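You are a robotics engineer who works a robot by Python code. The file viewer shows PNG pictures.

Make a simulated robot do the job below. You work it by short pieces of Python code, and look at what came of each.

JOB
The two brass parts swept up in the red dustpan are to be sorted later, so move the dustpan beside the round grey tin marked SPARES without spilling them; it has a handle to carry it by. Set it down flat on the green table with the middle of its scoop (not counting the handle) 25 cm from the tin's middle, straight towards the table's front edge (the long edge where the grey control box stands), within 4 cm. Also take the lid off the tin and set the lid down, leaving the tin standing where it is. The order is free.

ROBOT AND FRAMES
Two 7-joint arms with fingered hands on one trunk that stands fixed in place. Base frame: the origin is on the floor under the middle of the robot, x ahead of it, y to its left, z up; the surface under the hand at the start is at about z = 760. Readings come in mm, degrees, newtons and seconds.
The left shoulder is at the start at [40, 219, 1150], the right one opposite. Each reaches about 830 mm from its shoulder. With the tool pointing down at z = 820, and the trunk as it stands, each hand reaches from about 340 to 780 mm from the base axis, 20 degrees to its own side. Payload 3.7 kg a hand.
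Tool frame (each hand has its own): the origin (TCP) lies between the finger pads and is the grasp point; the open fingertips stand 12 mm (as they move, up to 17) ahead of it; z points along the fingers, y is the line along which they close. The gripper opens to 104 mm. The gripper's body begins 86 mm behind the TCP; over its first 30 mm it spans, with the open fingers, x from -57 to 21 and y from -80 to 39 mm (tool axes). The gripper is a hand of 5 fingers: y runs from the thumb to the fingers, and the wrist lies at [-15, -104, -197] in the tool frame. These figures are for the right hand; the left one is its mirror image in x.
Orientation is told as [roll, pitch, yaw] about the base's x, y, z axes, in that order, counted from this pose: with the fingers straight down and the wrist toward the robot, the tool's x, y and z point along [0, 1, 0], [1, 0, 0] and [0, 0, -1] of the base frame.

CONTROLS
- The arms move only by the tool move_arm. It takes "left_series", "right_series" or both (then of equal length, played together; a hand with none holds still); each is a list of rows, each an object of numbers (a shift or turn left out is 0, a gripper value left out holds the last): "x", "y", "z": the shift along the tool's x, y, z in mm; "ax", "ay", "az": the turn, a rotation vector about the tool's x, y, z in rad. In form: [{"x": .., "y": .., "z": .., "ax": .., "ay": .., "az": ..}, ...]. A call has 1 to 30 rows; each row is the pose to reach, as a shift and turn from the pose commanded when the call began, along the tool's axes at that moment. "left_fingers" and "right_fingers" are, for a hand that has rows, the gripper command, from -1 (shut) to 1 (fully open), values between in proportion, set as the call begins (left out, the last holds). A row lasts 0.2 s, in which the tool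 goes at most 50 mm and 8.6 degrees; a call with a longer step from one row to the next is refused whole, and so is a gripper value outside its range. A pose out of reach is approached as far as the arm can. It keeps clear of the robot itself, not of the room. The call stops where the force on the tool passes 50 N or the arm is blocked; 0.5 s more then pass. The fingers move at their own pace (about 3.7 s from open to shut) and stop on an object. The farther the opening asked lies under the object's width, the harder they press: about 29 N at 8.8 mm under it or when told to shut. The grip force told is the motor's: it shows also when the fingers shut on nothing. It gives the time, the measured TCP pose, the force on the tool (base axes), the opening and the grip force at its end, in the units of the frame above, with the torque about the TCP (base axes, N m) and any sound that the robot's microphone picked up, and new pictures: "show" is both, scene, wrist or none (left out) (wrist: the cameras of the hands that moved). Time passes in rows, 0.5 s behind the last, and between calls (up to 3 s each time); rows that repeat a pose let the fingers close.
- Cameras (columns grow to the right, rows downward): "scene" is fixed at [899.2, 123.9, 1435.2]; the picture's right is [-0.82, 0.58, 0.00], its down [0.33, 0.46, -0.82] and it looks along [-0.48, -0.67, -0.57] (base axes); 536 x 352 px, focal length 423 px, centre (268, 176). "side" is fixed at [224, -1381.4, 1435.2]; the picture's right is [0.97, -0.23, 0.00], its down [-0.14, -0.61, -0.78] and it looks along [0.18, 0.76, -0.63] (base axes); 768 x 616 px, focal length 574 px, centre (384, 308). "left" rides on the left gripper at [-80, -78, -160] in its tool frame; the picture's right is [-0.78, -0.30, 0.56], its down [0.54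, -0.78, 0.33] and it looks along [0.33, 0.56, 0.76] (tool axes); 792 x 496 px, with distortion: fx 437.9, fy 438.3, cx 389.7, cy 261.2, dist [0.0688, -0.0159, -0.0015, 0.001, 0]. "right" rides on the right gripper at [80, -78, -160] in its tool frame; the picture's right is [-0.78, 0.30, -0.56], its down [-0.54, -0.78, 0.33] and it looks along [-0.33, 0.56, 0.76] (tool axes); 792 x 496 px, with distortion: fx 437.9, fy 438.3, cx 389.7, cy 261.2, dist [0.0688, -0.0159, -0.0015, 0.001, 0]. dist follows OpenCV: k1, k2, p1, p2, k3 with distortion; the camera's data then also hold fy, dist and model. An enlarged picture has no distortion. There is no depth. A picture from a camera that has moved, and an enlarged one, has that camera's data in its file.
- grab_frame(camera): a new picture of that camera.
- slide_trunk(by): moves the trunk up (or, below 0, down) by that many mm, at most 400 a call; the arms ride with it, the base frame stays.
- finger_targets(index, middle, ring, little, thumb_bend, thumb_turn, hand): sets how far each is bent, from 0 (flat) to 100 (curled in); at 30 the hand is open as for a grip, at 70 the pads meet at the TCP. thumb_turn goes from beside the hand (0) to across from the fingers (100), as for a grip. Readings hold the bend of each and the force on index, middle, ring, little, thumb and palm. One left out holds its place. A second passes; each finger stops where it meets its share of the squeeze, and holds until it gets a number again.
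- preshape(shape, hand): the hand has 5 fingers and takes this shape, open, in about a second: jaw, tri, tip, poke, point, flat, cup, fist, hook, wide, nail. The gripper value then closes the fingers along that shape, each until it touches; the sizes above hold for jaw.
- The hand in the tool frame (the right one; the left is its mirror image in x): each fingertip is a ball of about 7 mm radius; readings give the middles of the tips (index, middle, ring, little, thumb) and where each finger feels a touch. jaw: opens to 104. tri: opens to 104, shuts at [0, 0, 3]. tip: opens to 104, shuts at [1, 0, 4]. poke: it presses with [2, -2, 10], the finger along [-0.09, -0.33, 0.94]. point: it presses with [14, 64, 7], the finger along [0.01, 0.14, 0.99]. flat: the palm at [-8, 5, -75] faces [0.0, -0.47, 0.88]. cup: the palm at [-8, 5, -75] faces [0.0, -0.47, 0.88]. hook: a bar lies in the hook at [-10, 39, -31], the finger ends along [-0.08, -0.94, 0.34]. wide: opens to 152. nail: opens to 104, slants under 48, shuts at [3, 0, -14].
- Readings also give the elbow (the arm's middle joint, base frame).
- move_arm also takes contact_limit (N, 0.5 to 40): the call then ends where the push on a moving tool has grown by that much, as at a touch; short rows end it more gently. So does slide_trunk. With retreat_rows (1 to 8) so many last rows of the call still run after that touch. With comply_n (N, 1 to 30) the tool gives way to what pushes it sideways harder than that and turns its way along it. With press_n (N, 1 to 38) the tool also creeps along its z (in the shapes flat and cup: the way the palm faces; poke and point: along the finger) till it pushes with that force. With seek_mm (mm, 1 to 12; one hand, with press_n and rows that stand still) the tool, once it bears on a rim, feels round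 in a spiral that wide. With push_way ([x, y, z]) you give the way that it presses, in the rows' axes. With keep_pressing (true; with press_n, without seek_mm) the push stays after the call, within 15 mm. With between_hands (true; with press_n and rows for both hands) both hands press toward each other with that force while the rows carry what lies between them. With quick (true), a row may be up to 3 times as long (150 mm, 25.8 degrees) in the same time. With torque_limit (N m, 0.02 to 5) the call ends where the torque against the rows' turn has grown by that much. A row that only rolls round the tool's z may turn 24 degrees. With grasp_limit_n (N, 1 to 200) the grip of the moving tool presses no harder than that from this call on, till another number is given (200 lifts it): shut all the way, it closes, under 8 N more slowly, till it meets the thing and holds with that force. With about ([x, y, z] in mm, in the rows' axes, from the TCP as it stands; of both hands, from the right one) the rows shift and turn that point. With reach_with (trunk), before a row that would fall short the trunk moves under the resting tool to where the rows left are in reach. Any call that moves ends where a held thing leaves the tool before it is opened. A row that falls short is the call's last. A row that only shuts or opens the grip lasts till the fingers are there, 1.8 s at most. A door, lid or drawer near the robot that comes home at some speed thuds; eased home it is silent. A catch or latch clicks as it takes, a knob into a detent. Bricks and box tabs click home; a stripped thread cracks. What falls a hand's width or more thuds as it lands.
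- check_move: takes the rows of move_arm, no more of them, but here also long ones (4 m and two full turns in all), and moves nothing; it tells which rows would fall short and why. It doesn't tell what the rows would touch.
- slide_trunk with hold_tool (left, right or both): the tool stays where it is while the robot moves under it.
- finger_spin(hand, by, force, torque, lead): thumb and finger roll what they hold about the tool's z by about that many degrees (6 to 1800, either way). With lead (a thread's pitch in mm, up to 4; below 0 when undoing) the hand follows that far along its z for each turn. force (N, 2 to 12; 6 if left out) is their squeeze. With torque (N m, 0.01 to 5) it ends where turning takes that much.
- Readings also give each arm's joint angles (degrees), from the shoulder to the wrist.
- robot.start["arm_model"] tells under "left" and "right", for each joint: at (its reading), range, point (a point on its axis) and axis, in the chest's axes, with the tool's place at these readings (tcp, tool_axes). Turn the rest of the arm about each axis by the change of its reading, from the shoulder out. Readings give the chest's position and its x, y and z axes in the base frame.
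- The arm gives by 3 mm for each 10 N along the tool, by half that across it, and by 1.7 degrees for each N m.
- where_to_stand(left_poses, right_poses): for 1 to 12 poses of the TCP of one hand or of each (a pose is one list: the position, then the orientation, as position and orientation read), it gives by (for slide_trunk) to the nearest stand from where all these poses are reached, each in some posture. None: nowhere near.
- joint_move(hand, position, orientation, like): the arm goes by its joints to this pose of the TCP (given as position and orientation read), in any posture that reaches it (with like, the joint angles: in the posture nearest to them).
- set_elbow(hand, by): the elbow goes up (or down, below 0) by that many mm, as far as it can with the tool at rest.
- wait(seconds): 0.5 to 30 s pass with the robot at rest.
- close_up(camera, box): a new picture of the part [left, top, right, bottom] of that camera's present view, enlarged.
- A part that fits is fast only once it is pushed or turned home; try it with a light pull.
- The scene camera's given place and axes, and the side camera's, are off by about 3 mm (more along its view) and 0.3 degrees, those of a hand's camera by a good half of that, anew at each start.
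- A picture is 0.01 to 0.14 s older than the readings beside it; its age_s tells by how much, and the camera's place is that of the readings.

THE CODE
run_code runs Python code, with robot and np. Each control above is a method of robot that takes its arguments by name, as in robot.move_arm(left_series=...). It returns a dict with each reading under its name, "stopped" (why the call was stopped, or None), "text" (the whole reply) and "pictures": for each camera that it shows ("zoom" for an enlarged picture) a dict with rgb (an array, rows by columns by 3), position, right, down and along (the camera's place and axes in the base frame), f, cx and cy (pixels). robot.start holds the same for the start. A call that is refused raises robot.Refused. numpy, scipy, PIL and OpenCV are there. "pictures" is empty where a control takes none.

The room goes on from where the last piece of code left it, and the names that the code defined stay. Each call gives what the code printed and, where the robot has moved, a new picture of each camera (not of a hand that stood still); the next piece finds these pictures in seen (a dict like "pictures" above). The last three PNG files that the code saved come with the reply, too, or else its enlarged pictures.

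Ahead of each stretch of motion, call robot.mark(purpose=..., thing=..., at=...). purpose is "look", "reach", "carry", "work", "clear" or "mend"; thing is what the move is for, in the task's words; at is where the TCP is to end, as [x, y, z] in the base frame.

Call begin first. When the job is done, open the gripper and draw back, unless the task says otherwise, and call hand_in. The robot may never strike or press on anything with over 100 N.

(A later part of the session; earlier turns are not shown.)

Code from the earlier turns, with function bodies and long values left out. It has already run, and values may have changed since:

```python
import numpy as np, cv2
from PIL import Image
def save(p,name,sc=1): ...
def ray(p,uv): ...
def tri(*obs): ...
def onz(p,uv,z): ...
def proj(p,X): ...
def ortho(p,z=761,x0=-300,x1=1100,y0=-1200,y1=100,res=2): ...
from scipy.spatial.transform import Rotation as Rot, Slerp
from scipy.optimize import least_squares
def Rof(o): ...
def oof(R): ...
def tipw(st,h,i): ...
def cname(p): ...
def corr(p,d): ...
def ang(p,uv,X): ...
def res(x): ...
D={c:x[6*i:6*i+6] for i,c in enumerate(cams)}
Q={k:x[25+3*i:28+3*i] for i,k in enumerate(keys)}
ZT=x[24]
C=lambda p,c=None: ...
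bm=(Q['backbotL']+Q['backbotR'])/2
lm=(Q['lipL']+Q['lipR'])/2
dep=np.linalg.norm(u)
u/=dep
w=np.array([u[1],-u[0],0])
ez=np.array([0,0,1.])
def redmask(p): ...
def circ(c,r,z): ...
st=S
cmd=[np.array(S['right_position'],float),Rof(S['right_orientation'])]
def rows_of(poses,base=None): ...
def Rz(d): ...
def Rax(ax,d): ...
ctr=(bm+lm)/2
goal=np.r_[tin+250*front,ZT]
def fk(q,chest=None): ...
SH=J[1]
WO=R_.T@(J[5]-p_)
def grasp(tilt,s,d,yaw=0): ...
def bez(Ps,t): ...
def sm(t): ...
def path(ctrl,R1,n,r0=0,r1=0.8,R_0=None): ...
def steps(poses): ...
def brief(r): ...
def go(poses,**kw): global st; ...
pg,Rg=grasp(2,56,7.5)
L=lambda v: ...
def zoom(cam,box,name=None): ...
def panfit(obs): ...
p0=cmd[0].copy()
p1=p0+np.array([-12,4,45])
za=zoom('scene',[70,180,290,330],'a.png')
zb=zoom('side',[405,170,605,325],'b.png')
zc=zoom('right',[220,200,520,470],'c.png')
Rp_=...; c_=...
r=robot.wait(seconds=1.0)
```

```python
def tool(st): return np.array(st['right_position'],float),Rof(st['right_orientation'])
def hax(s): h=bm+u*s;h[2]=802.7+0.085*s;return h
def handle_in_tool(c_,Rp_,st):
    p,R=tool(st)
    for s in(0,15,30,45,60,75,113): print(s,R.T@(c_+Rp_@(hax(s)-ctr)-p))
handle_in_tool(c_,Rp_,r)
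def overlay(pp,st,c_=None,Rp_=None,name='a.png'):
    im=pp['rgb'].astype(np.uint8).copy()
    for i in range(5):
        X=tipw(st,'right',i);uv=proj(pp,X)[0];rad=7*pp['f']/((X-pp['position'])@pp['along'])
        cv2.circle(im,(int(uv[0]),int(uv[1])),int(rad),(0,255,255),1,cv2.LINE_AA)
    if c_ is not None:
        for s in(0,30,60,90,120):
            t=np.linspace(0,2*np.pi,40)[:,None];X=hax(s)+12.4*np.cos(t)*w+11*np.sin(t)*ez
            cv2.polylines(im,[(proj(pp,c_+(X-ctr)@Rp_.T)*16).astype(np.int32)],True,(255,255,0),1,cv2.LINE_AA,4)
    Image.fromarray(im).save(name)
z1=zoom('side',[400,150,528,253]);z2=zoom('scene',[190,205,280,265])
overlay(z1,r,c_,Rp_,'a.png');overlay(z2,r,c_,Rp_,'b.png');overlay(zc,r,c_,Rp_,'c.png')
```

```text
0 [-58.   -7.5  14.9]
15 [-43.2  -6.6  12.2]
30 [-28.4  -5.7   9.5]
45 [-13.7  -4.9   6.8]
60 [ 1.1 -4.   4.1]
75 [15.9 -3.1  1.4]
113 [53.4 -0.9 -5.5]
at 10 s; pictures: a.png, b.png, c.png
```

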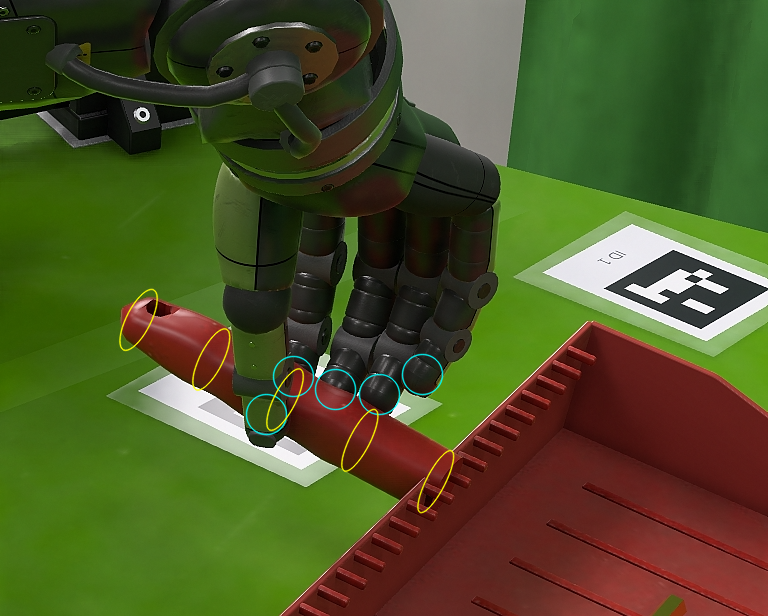

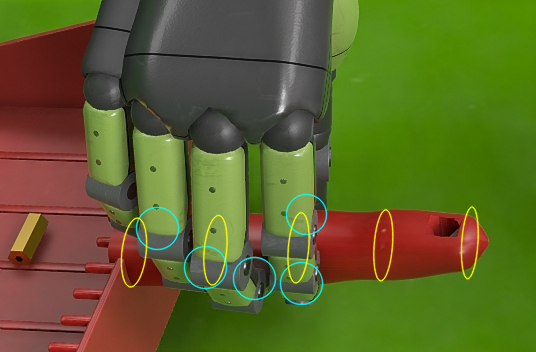

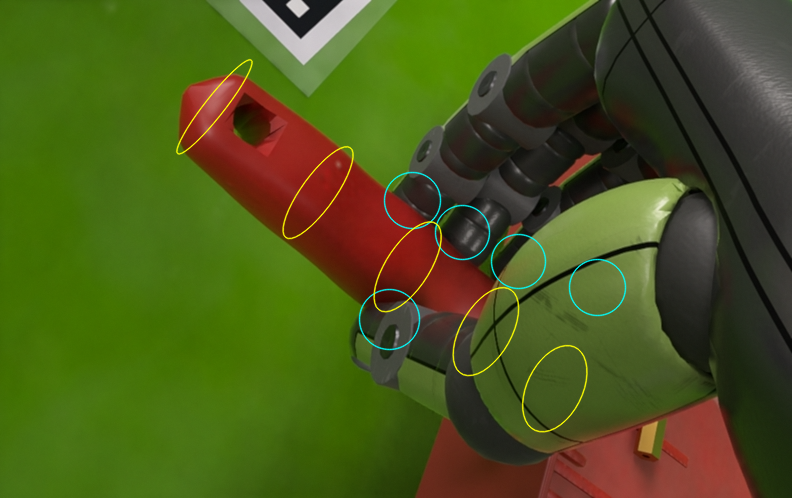

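```python
lipm=c_+Rp_@(lm-ctr);wl=Rz(-3.3)@w
ps=[]
for k in range(1,8):
    Rr=Rax(wl,-7.75*sm(k/7));ps.append((lipm+Rr@(cmd[0]-lipm),Rr@cmd[1]))
robot.mark(purpose='mend',thing='red dustpan',at=L(ps[-1][0]))
go(ps)
if abs(st['right_wrist_force'][2])<6:
    go([(cmd[0].copy(),cmd[1])],right_fingers=0.0)
za=zoom('scene',[75,200,295,340],'a.png');zb=zoom('side',[400,180,600,335],'b.png')
```

```text
stopped: None aim [ 588.8 -398.7  808.9] [-5.7  0.4 46.6]
time: 12.4
left_position: [484.2, -90.1, 1051.1]
left_wrist_force: [0.0, -0.2, 0.2]
right_position: [587.6, -397.5, 810.2]
right_orientation: [-5.6, 0.2, 46.8]
right_wrist_force: [-0.1, 0.2, -0.8]
right_moment: [0.11, 0.01, -0.01]
right_grip_width: 9.9
right_grip_force: 28.5
right_shape: jaw
right_bend: [65.0, 66.0, 67.0, 70.0, 62.0, 100.0]
right_finger forces: [19.7, 6.1, 3.0, 0.0, 28.6, 0.0]
right_fingertips: [[3.2, 12.7, 5.0], [-10.9, 12.7, 4.1], [-27.8, 11.1, 0.3], [-42.3, 9.2, -13.0], [-0.1, -17.5, 3.1]]
right_touch: [[4.1, 9.3, 3.9], [-9.9, 8.1, 3.8], [-27.9, 6.0, 0.3], -, [0.8, -12.6, 3.5]]
right_joint angles: [47.0, 45.5, -32.3, 58.9, 79.6, -66.3, -56.3]
right_elbow: [218.7, -439.3, 1006.6]
right joints allow a turn about the tool's z of: [170.0, -30.0]
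trunk travel left (down, up): [-387.0, 84.0]
chest position: [4.7, -2.9, 1149.5]
chest axes: [[1.0, 0.0, -0.0027], [0.0, 1.0, 0.0022], [0.0027, -0.0022, 1.0]]
stopped: None aim [ 588.8 -398.7  808.9] [-5.7  0.4 46.6]
time: 13.7
left_position: [484.1, -90.1, 1051.1]
left_wrist_force: [0.3, -0.1, -0.1]
right_position: [590.2, -397.9, 810.4]
right_orientation: [-5.7, 0.3, 46.7]
right_wrist_force: [-0.3, 0.3, -0.7]
right_mean force: [-0.45, -0.03, -0.69]
right_moment: [0.0, 0.0, 0.0]
right_grip_width: 51.7
right_grip_force: 0.1
right_shape: jaw
right_bend: [50.0, 50.0, 50.0, 50.0, 50.0, 100.0]
right_finger forces: [0.0, 0.0, 0.0, 0.0, 0.0, 0.1]
right_fingertips: [[6.1, 32.6, 4.5], [-10.7, 32.9, 3.8], [-28.4, 34.3, 0.0], [-41.5, 35.8, -12.2], [0.0, -33.8, 3.1]]
right_joint angles: [47.1, 45.4, -32.4, 58.7, 79.4, -66.2, -56.4]
right_elbow: [218.7, -439.3, 1006.6]
right joints allow a turn about the tool's z of: [170.0, -30.0]
trunk travel left (down, up): [-387.0, 84.0]
chest position: [4.6, -2.7, 1149.5]
chest axes: [[1.0, 0.0, -0.0026], [0.0, 1.0, 0.0021], [0.0026, -0.0021, 1.0]]
at 14 s; pictures: scene, right, side, a.png, b.png
```

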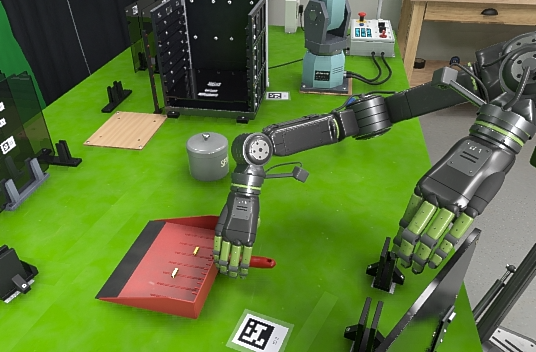

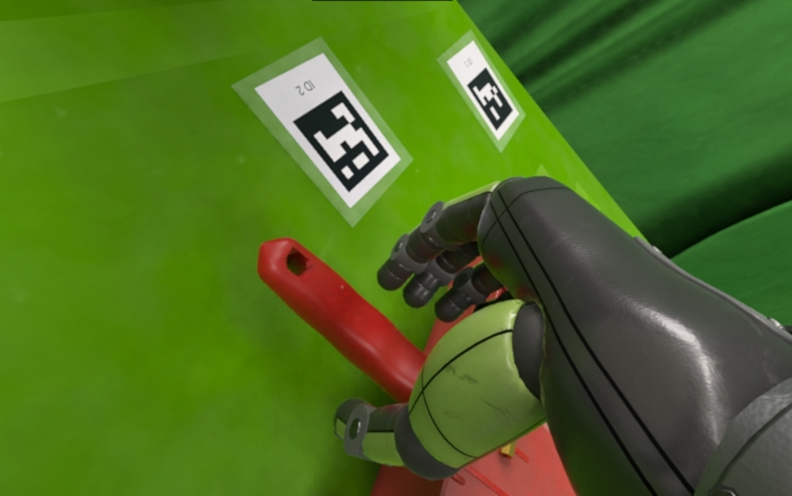

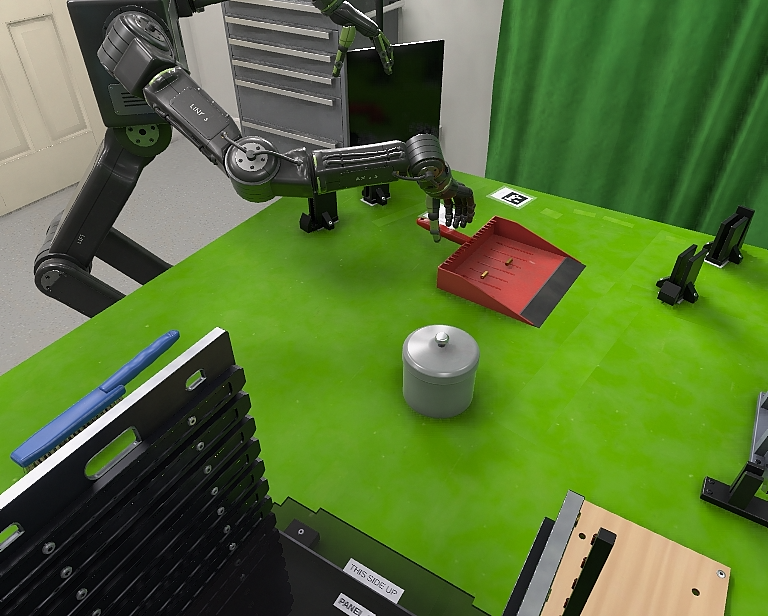

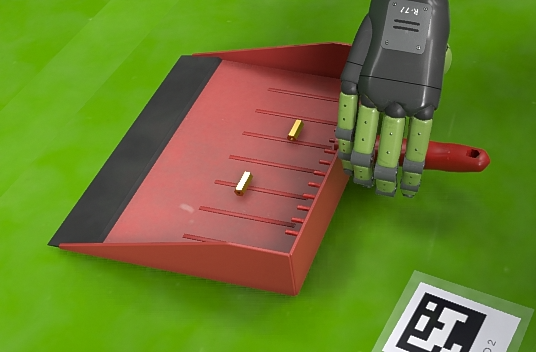

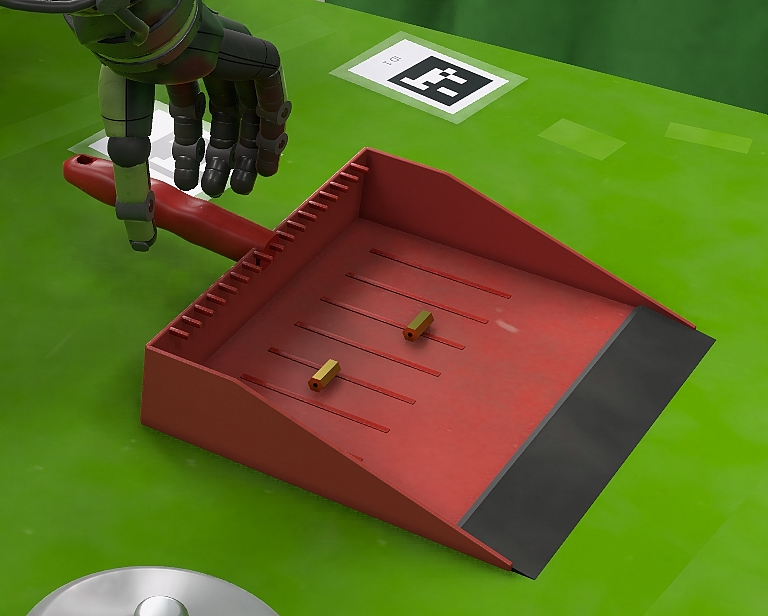

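```python
c_,Rp_=panfit([('lipL',za,(47,244)),('lipR',za,(181,55)),('backtopL',za,(290,253)),('backbotL',za,(296,296)),('hole',za,(474,154)),('lipL',zb,(716,340)),('lipR',zb,(534,579)),('backtopL',zb,(366,147)),('backtopR',zb,(146,345)),('backbotR',zb,(141,424)),('hole',zb,(85,160))])
u2=Rp_@u;u2[2]=0;u2/=np.linalg.norm(u2);w2=np.array([u2[1],-u2[0],0]);yaw2=np.degrees(np.arctan2(w2[1],w2[0]))
bm2=c_+u2*dep/2;bm2[2]=ZT
def hax2(s): h=bm2+u2*s;h[2]=802.7+0.085*s;return h
PALM=np.array([-8,5,-75.]);PN=np.array([0,-0.47,0.88]);PN/=np.linalg.norm(PN);PA=np.array([0,PN[2],-PN[1]])
def palm_pose(s,gap,da=0,pitch=-28.1,tilt=4.9,dyaw=0):
    R=Rax(w2,tilt)@Rof([0,pitch,yaw2+dyaw])
    return hax2(s)-R@(PALM+PN*(11+gap)+PA*da),R
ph,Rh=palm_pose(70,110);pl,_=palm_pose(70,3)
print(ph,oof(Rh),Rh@PN,pl,np.linalg.norm(pl+Rh@WO-SH))
ps=path([cmd[0],cmd[0]+[0,0,35],ph],Rh,8,0.1,1.0);print(steps(ps))
for p,R in ps:
    X=p+R@np.array([0,-34,3]);Y=p+R@np.array([-41,36,-12]);print('thumb',np.array([(X-bm2)@u2,(X-bm2)@w2,X[2]]),'little',np.array([(Y-bm2)@u2,(Y-bm2)@w2,Y[2]]))
print(robot.check_move(right_series=rows_of(ps+[(pl,Rh)]))['text'])
```

```text
centre [ 697.1 -525.1  761.3] roll,pitch(lip down +),yaw [-0.1 -0.1 -5.1] max res 0.8 corner z [761.9, 761.7, 760.9, 760.9]
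[ 600.5 -369.3  861.6] [  5.6 -28.   38.9] [-0.1  0.1 -1. ] [ 594.4 -362.5  755. ] 585.7672152683119
(np.float64(11.885534104826464), np.float64(6.373296809156822))
thumb [ 55.9 -31.1 808.9] little [ 23.   42.2 827.4]
thumb [ 56.5 -30.4 815. ] little [ 22.8  42.  835.6]
thumb [ 58.1 -27.9 822.5] little [ 22.9  42.4 847.3]
thumb [ 61.2 -22.7 830.1] little [ 23.8  44.4 860. ]
thumb [ 65.6 -15.1 836.2] little [ 25.6  48.1 871.1]
thumb [ 70.1  -6.8 840.2] little [ 27.8  52.3 879.1]
thumb [ 73.7  -0.3 842.4] little [ 29.6  55.7 883.9]
thumb [ 75.1   2.3 843. ] little [ 30.3  57.  885.6]
every row is in reach
right fingertips at the last pose, as now bent (base frame): [[615.0, -337.0, 770.0], [626.0, -349.0, 768.0], [637.0, -363.0, 771.0], [643.0, -377.0, 781.0], [572.0, -379.0, 739.0]]
at 14 s; pictures: scene, side
```

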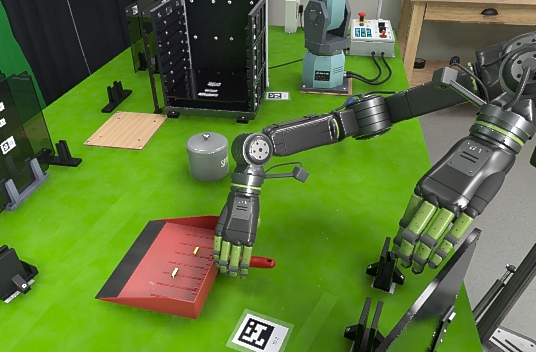

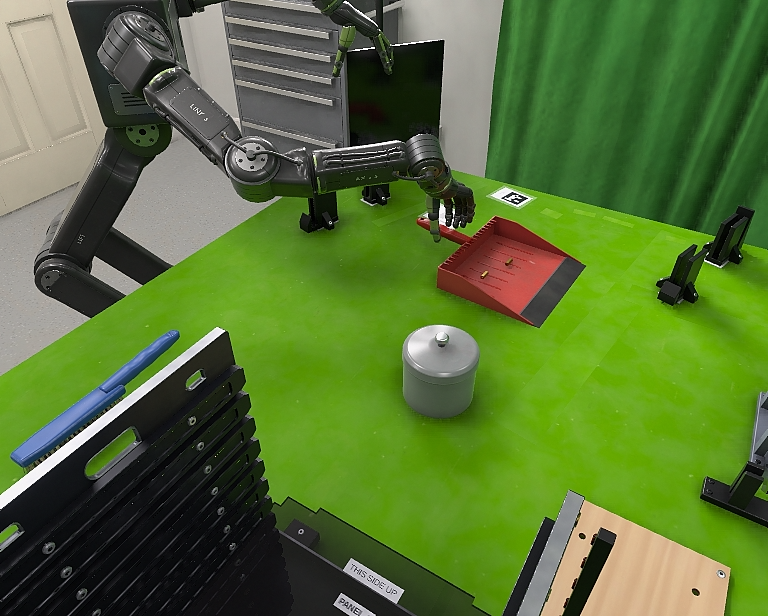

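```python
robot.mark(purpose='mend',thing="red dustpan's handle",at=L(pl))
go(ps)
st=robot.preshape(shape='hook',hand='right');brief(st)
za=zoom('scene',[190,150,310,260],'a.png');zb=zoom('side',[385,125,513,240],'b.png')
zc=corr(robot.grab_frame(camera='left')['pictures']['left'],D['left']);save(zc,'c.png')
```

```text
stopped: None aim [ 600.5 -369.3  861.6] [  5.6 -28.   38.9]
time: 15.8
left_position: [484.2, -90.0, 1051.1]
left_wrist_force: [-0.2, -0.8, -0.2]
right_position: [599.8, -366.6, 863.9]
right_orientation: [5.6, -28.2, 38.9]
right_wrist_force: [0.1, 0.1, -1.0]
right_moment: [0.02, -0.01, 0.04]
right_grip_width: 52.3
right_grip_force: 0.0
right_shape: jaw
right_bend: [50.0, 50.0, 50.0, 50.0, 50.0, 100.0]
right_finger forces: [0.1, 0.2, 0.0, 0.1, 0.0, 0.0]
right_fingertips: [[6.1, 32.6, 4.5], [-10.7, 32.9, 3.8], [-28.4, 34.3, 0.0], [-41.5, 35.8, -12.2], [0.0, -33.8, 3.1]]
right_joint angles: [36.2, 44.2, -14.1, 60.4, 101.8, -61.2, -63.1]
right_elbow: [188.6, -437.1, 978.3]
right joints allow a turn about the tool's z of: [190.0, -30.0]
trunk travel left (down, up): [-387.0, 84.0]
chest position: [2.6, -2.2, 1149.6]
chest axes: [[1.0, 0.0, -0.0024], [0.0, 1.0, 0.0021], [0.0024, -0.0021, 1.0]]
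time: 17.4
left_position: [484.1, -90.2, 1051.1]
left_wrist_force: [-0.3, 0.6, -0.1]
right_position: [599.7, -366.9, 863.9]
right_orientation: [5.4, -28.1, 38.9]
right_wrist_force: [0.6, -0.3, -0.4]
right_moment: [-0.01, 0.02, -0.01]
right_grip_width: 39.5
right_grip_force: 0.1
right_shape: hook
right_bend: [58.0, 51.0, 54.0, 62.0, 76.0, 18.0]
right_finger forces: [0.0, 0.0, 0.1, 0.0, 0.0, 0.1]
right_fingertips: [[8.3, 33.3, -16.2], [-10.1, 38.4, -8.8], [-28.2, 34.0, -14.2], [-46.8, 24.9, -27.7], [46.4, 51.4, -42.3]]
right_joint angles: [36.2, 44.2, -14.1, 60.4, 101.7, -61.2, -63.1]
right_elbow: [188.6, -437.1, 978.3]
trunk travel left (down, up): [-387.0, 84.0]
chest position: [2.6, -2.2, 1149.6]
chest axes: [[1.0, 0.0, -0.0024], [0.0, 1.0, 0.0022], [0.0024, -0.0022, 1.0]]
at 17 s; pictures: scene, right, side, a.png, b.png, c.png
```

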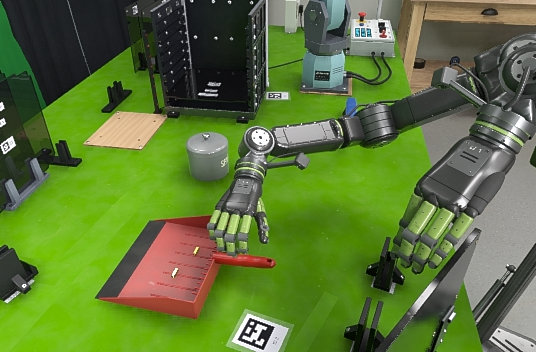

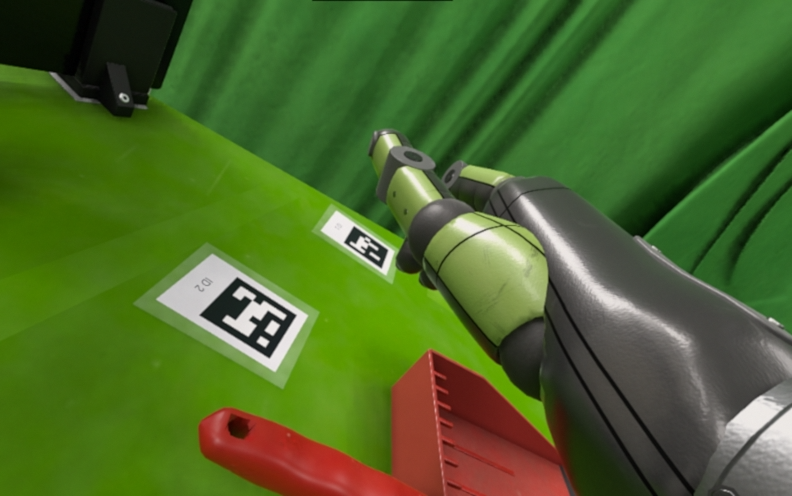

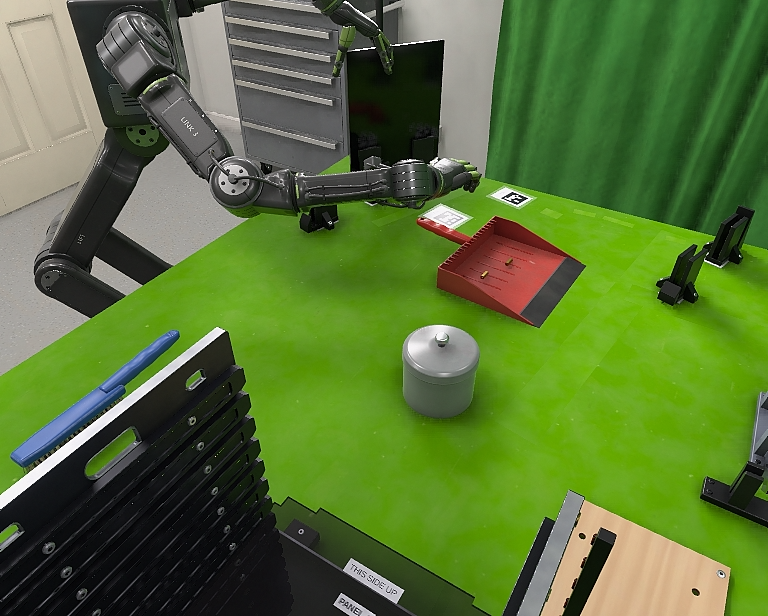

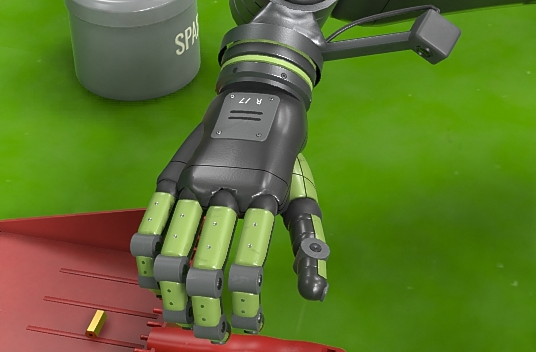

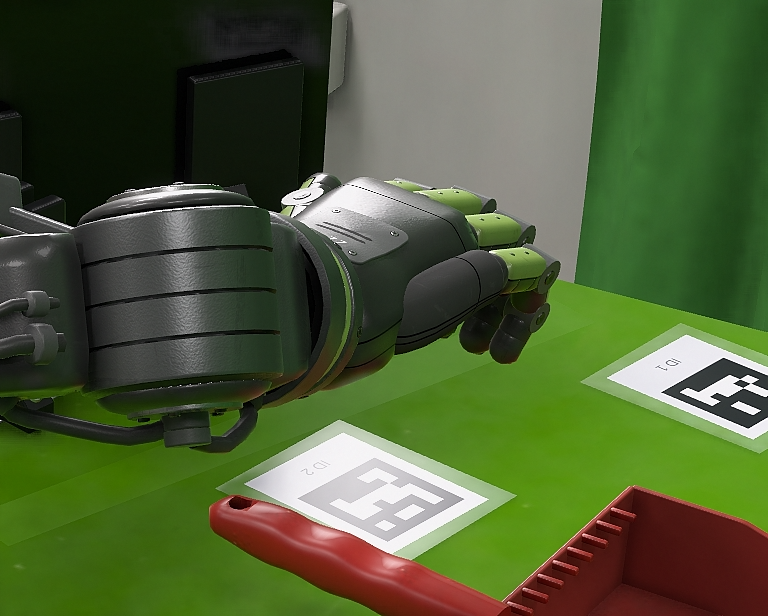

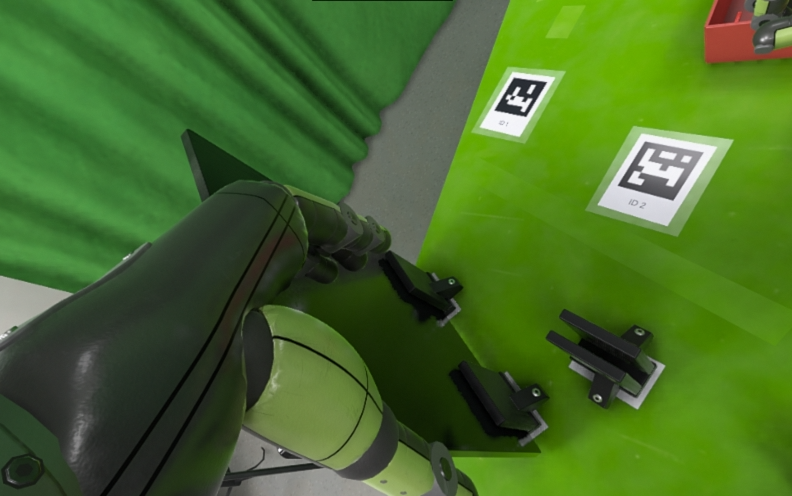

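```python
zr=corr(seen['right'],D['right'])
pT,RT=tool(st)
def hand(X,st_=None):
    p,R=tool(st_ or st);t=R.T@(X-p);return np.array([t[0],(t-PALM)@PA,(t-PALM)@PN])
for n,o in {'thumbIPdisc':[(za,(316,248)),(zr,(411,157))],'thumbMCP':[(za,(303,214)),(zr,(443,232))],'thumbtip':[(za,(313,286)),(zr,(388,148))],'idxPIPdisc':[(za,(263,280)),(zr,(453,176))],'litMCP':[(za,(166,189)),(zb,(494,268))],'litPIPdisc':[(za,(131,243)),(zb,(552,275))],'litDIPdisc':[(za,(138,279)),(zb,(540,318))],'ringMCP':[(za,(189,197)),(zb,(466,230))],'ringPIPdisc':[(za,(155,268)),(zb,(528,238))],'midPIPdisc':[(za,(188,282)),(zb,(489,210))]}.items():
    X,e=tri(*o);print(n,hand(X),e)
for i in range(5): print(i,hand(tipw(st,'right',i)))
z1=zoom('left',[690,0,792,70],'a.png');z2=zoom('right',[340,110,620,420],'b.png');z3=zoom('scene',[195,180,285,262],'c.png')
```

```text
thumbIPdisc [43.1 33.1  0.1] [0.5 0.5]
thumbMCP [28.   1.3  3.8] [1.1 1.1]
thumbtip [46.5 55.2  8. ] [1. 1.]
idxPIPdisc [18.7 59.6  2.1] [0.7 0.7]
litMCP [-50.5  10.4 -14.9] [0.1 0.1]
litPIPdisc [-60.5  44.1  -1.9] [1.3 1.3]
litDIPdisc [-57.4  49.6  19.6] [1.8 1.8]
ringMCP [-32.3  21.  -19.2] [0. 0.]
ringPIPdisc [-39.9  62.8  -2. ] [1. 1.]
midPIPdisc [-18.1  71.6  -2.3] [0.9 0.9]
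0 [ 8.3 52.7 38.5]
1 [-10.1  60.6  42.7]
2 [-28.2  54.2  40. ]
3 [-46.8  39.8  32.3]
4 [46.4 56.3  7. ]
at 17 s; pictures: a.png, b.png, c.png
```

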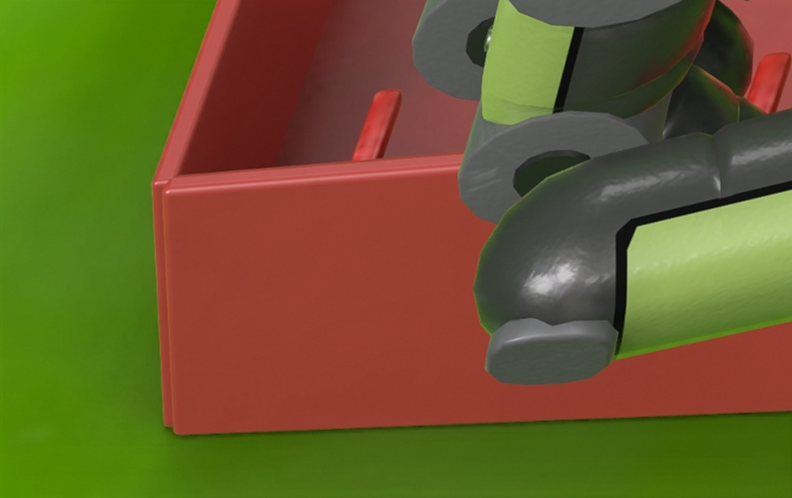

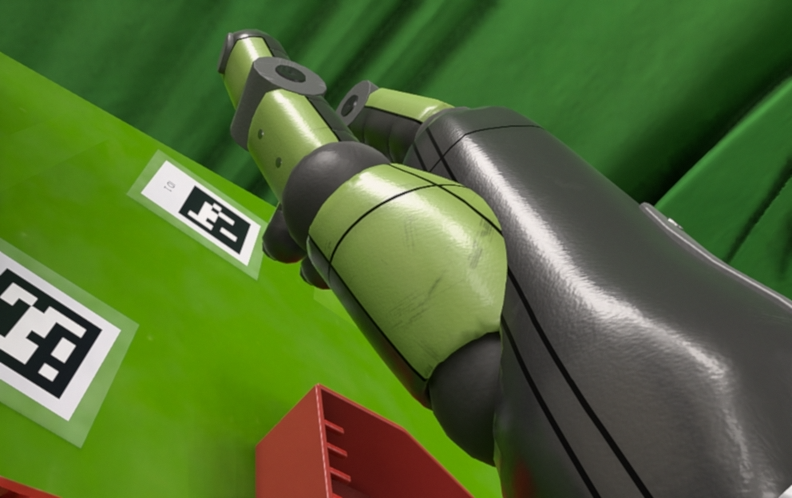

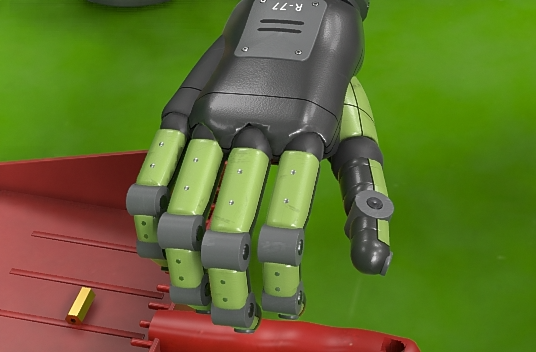

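```python
HB=np.stack([[1,0,0],PA,PN],1);H0=np.array([0,5,-75.])
def power_pose(s_edge=12,a_mid=4,gap=0,diag=0,slant=10,roll=0):
    # handle axis in hand coords (x,a,n): through (-55,.,11) at s_edge
    d=np.array([1,np.tan(np.radians(diag)),np.tan(np.radians(slant))]);pt=np.array([-55,a_mid-37*d[1],11.]);d/=np.linalg.norm(d)
    dn=np.array([0,np.sin(np.radians(roll)),np.cos(np.radians(roll))]);dn-=d*(dn@d);dn/=np.linalg.norm(dn)
    A=HB@np.stack([d,np.cross(dn,d),dn],1)
    dw=hax2(1)-hax2(0);dw/=np.linalg.norm(dw);nw=-ez+dw*dw[2];nw/=np.linalg.norm(nw)
    R=np.stack([dw,np.cross(nw,dw),nw],1)@A.T
    return hax2(s_edge)-R@(H0+HB@pt)+ez*gap,R
for dg in(0,5,10):
    p,R=power_pose(16,diag=dg);W=p+R@WO
    print(dg,p,oof(R),'wrist',W,[round(np.linalg.norm(W-SH+[0,0,k])) for k in(0,50,100)],robot.check_move(right_series=rows_of([(p+[0,0,50],R),(p,R)]))['text'].split('\n')[0])
    for n,h in [('litPIP',[-61,44,-2]),('litMCP',[-59,9,-10]),('palmedge',[-58,-30,0]),('litcurl',[-60,30,18]),('thumb',[31,8,15]),('midlow',[-10,25,56])]:
        X=p+R@(H0+HB@np.array(h));print('    ',n,np.array([(X-bm2)@u2,(X-bm2)@w2,X[2]]))
```

```text
0 [ 590.6 -364.2  762.6] [ 16.7 -27.1  33.7] wrist [ 482.8 -521.7  879.3] [601, 580, 563] every row is in reach
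     litPIP [  6.9  40.  815.1]
     litMCP [  6.7   5.  823.3]
     palmedge [ 10.3 -34.  813.9]
     litcurl [ 13.  26. 796.]
     thumb [100.2   4.  822.2]
     midlow [ 71.   21.  772.1]
5 [ 587.8 -363.6  763.2] [ 16.8 -28.4  38.5] wrist [ 491.8 -531.3  875.8] [614, 594, 576] every row is in reach
     litPIP [ 10.5  43.6 816.1]
     litMCP [  7.5   8.6 823.5]
     palmedge [  7.7 -30.4 813.2]
     litcurl [ 15.4  29.6 796.7]
     thumb [100.5  -0.3 822.3]
     midlow [ 72.9  20.2 772.6]
10 [ 584.8 -363.   763.7] [ 16.7 -29.6  43.4] wrist [ 501.3 -539.8  872.5] [627, 607, 590] right hand would fall short: row 2 (row 2: joint 4 at its end (1 is at the shoulder); short by 26.0 mm and 0.0 degrees; the last pose is in reach with the trunk moved by -50.0 mm; with reach_with the robot looks for a place from which the rows are in reach)
     litPIP [ 14.8  46.9 817.2]
     litMCP [  8.8  12.  823.9]
     palmedge [  5.7 -26.5 812.7]
     litcurl [ 18.5  32.9 797.5]
     thumb [100.7  -4.6 822.2]
     midlow [ 74.9  19.3 773. ]
at 17 s; pictures: scene, side
```

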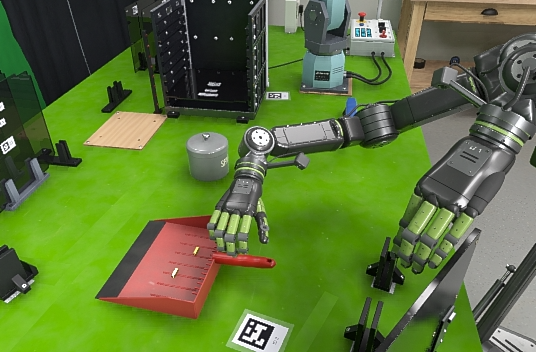

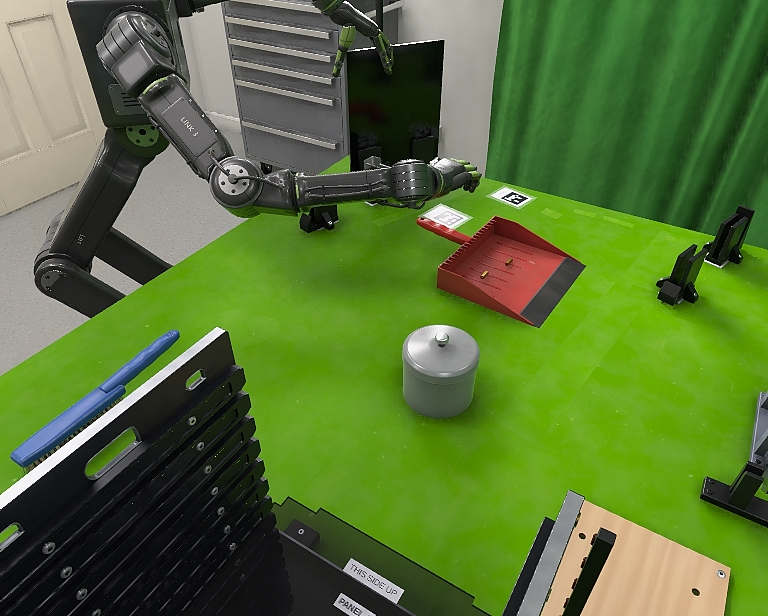

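```python
pw,Rw=power_pose(16,diag=2)
robot.mark(purpose='mend',thing="red dustpan's handle",at=L(pw))
ps=path([cmd[0],pw+ez*45],Rw,7,0,0.9);print(steps(ps))
go(ps,right_fingers=0.3)
for i in range(5): print(i,hand(tipw(st,'right',i)))
za=zoom('scene',[180,180,300,280],'a.png');zb=zoom('side',[395,150,523,260],'b.png')
```

```text
(np.float64(11.746372473522074), np.float64(2.366785371096692))
stopped: None aim [ 589.5 -363.9  807.8] [ 16.8 -27.6  35.6]
time: 19.1
left_position: [484.1, -90.1, 1051.2]
left_wrist_force: [-0.1, 0.2, -0.2]
right_position: [591.3, -362.0, 809.6]
right_orientation: [16.9, -27.6, 35.4]
right_wrist_force: [0.3, 0.0, 0.2]
right_moment: [0.01, 0.0, 0.0]
right_grip_width: 25.9
right_grip_force: 0.0
right_shape: hook
right_bend: [76.0, 74.0, 75.0, 78.0, 79.0, 13.0]
right_finger forces: [0.1, 0.0, 0.1, 0.0, 0.0, 0.1]
right_fingertips: [[6.1, 15.6, -27.3], [-9.9, 18.1, -21.8], [-27.7, 12.8, -27.4], [-44.4, 7.5, -39.8], [49.0, 48.7, -41.9]]
right_joint angles: [39.7, 38.7, -13.7, 43.2, 105.3, -69.0, -70.5]
right_elbow: [215.6, -414.3, 970.4]
right joints allow a turn about the tool's z of: [170.0, -10.0]
trunk travel left (down, up): [-387.0, 84.0]
chest position: [2.7, -2.2, 1149.6]
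chest axes: [[1.0, 0.0, -0.0025], [0.0, 1.0, 0.0021], [0.0025, -0.0021, 1.0]]
0 [ 6.1 31.8 37.1]
1 [-9.9 36.6 40.8]
2 [-27.7  29.3  38.3]
3 [-44.4  18.8  29.9]
4 [49.  54.1  8.6]
at 19 s; pictures: scene, right, side, a.png, b.png
```

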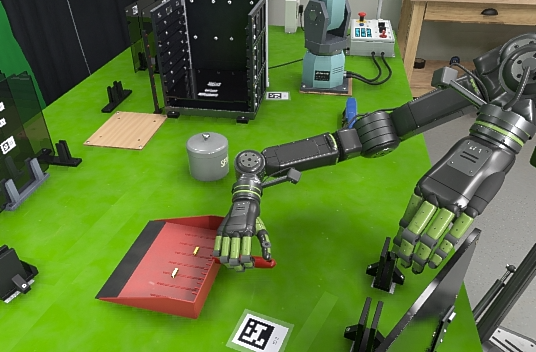

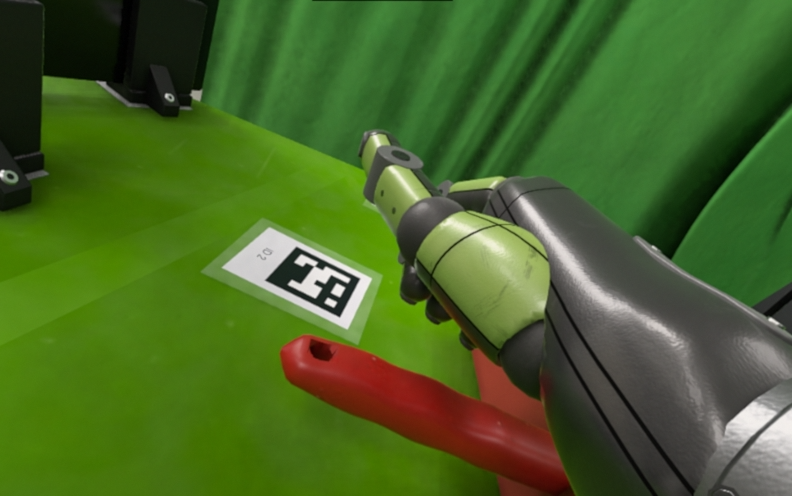

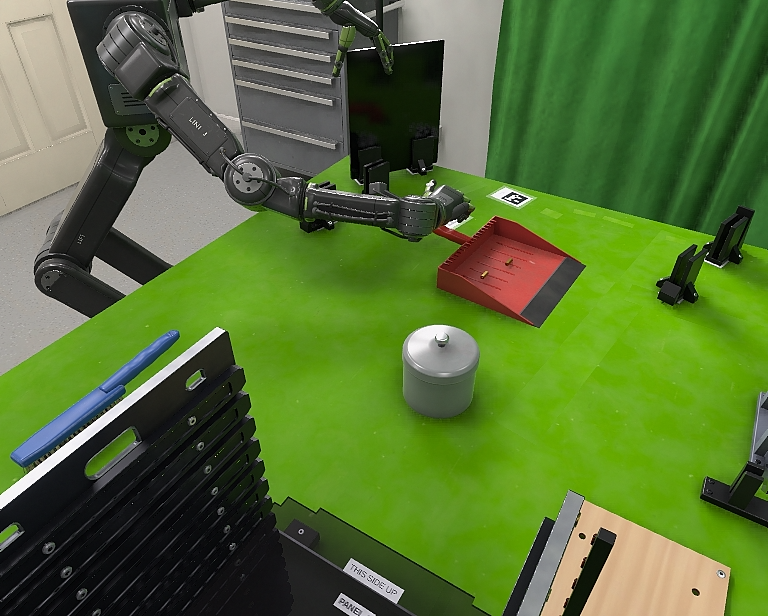

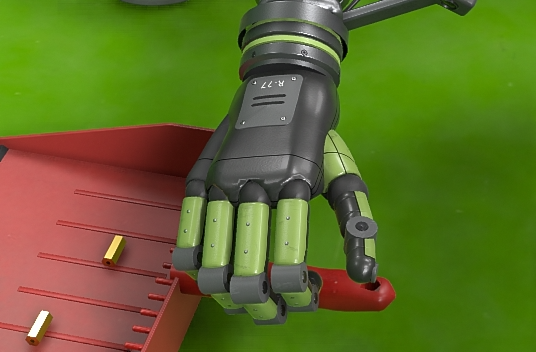

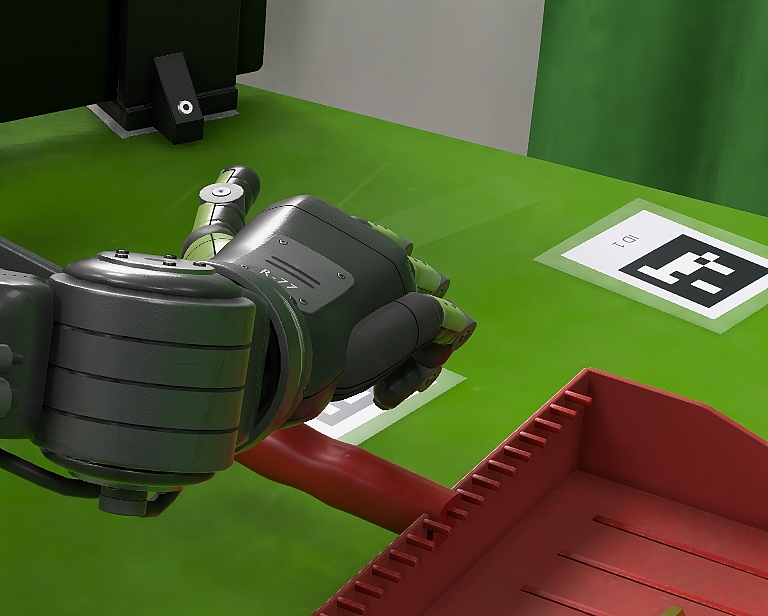

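```python
zr=corr(seen['right'],D['right'])
holeW=c_+Rp_@(Q['hole']-ctr)
print(proj(zr,holeW),ang(zr,(322,351),holeW))
cmd[0]=cmd[0]+np.array([0.8,2.1,1.9])
pw,Rw=power_pose(13,a_mid=27,diag=3,slant=9,gap=3)
pa,_=power_pose(13,a_mid=10,diag=3,slant=9,gap=-6)
pb,_=power_pose(14,a_mid=8,diag=3,slant=9,gap=15)
print(pw,oof(Rw),np.linalg.norm(pw+Rw@WO-SH),np.linalg.norm(pa+Rw@WO-SH))
pa[2]=pw[2]
ps=path([cmd[0],pb,pa,pw],Rw,12,0,0.7)
def inhand(X,p,R): return HB.T@(R.T@(X-p)-H0)
for p,R in ps: print([inhand(hax2(s),p,R) for s in(20,58,108)])
print(robot.check_move(right_series=rows_of(ps))['text'])
```

```text
[[322.4 344.9]] [0.7 1.4 1.4]
[ 575.  -382.7  764.2] [ 15.7 -27.9  37.1] 606.0140905461411 612.4825190500135
[array([-63.6,   0.6,  55.8]), array([-26.1,   1.9,  62.4]), array([23.3,  3.7, 71. ])]
[array([-62.5,   1.1,  53. ]), array([-25. ,   2.5,  59.5]), array([24.5,  4.3, 68.1])]
[array([-60.9,   1.9,  48.8]), array([-23.3,   3.4,  55.2]), array([26.1,  5.4, 63.7])]
[array([-58.9,   2.9,  43.6]), array([-21.3,   4.5,  49.9]), array([28.2,  6.7, 58.2])]
[array([-56.7,   4.2,  37.6]), array([-19.1,   6. ,  43.8]), array([30.4,  8.3, 51.9])]
[array([-54.4,   6. ,  31.2]), array([-16.8,   7.8,  37.3]), array([32.7, 10.2, 45.3])]
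[array([-52.2,   8.3,  25.1]), array([-14.6,  10.3,  31.1]), array([34.9, 12.8, 39. ])]
[array([-50.4,  11.9,  19.8]), array([-12.8,  13.8,  25.7]), array([36.7, 16.4, 33.6])]
[array([-49.3,  16.6,  16.5]), array([-11.7,  18.6,  22.4]), array([37.8, 21.2, 30.3])]
[array([-48.9,  21.1,  15.3]), array([-11.3,  23.1,  21.2]), array([38.2, 25.7, 29. ])]
[array([-48.8,  24.3,  15. ]), array([-11.2,  26.2,  21. ]), array([38.3, 28.8, 28.8])]
[array([-48.8,  25.4,  15. ]), array([-11.2,  27.4,  21. ]), array([38.3, 30. , 28.8])]
every row is in reach
right fingertips at the last pose, as now bent (base frame): [[576.0, -383.0, 797.0], [590.0, -391.0, 789.0], [597.0, -408.0, 787.0], [602.0, -430.0, 791.0], [567.0, -344.0, 834.0]]
at 19 s; pictures: scene, side
```

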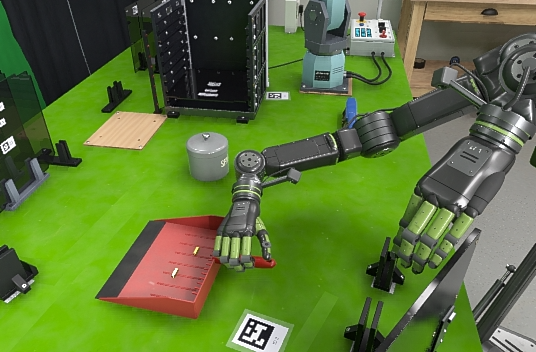

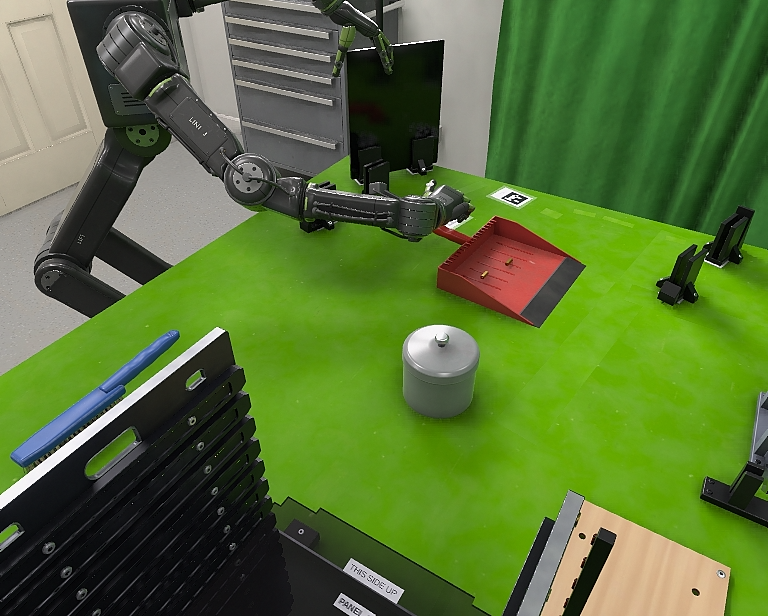

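```python
pw=pw-ez*1;pa[2]=pw[2]
ps=path([cmd[0],pb,pa,pw],Rw,12,0,0.7)
robot.mark(purpose='mend',thing="red dustpan's handle",at=L(pw))
go(ps,right_fingers=0.95,contact_limit=5)
for i in range(5): print(i,hand(tipw(st,'right',i)))
print([hand(hax2(s)) for s in(20,58,108)])
za=zoom('scene',[180,200,300,300],'a.png');zb=zoom('side',[400,180,600,335],'b.png');zc=zoom('right',[300,110,560,380],'c.png')
```

```text
stopped: None aim [ 575.  -382.7  763.2] [ 15.7 -27.9  37.1]
time: 22.7
left_position: [484.2, -90.2, 1051.1]
left_wrist_force: [-1.4, 0.5, -0.5]
right_position: [575.4, -384.6, 763.6]
right_orientation: [15.6, -28.0, 37.1]
right_wrist_force: [0.0, 0.9, -0.8]
right_moment: [0.04, 0.02, 0.04]
right_grip_width: 39.0
right_grip_force: 0.0
right_shape: hook
right_bend: [61.0, 54.0, 60.0, 69.0, 79.0, 13.0]
right_finger forces: [0.1, 0.1, 0.1, 0.8, 0.0, 0.1]
right_fingertips: [[8.3, 31.9, -16.5], [-10.3, 34.6, -11.0], [-27.6, 29.0, -15.8], [-46.9, 19.5, -31.0], [49.0, 48.7, -41.9]]
right_touch: [-, -, -, [-45.6, 20.1, -36.4], -]
right_joint angles: [43.3, 36.2, -12.3, 26.4, 105.7, -73.6, -85.5]
right_elbow: [232.2, -404.0, 975.3]
right joints allow a turn about the tool's z of: [40.0, 0.0]
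trunk travel left (down, up): [-387.0, 84.0]
chest position: [2.8, -2.2, 1149.6]
chest axes: [[1.0, 0.0, -0.0026], [0.0, 1.0, 0.0021], [0.0026, -0.0021, 1.0]]
0 [ 8.3 51.3 38.9]
1 [-10.3  56.3  42.5]
2 [-27.6  49.1  40.9]
3 [-46.9  33.5  32. ]
4 [49.  54.1  8.6]
[array([-47.2,  26.5,  14.9]), array([-9.5, 28.5, 20.8]), array([40. , 31. , 28.6])]
at 23 s; pictures: scene, right, side, a.png, b.png, c.png
```

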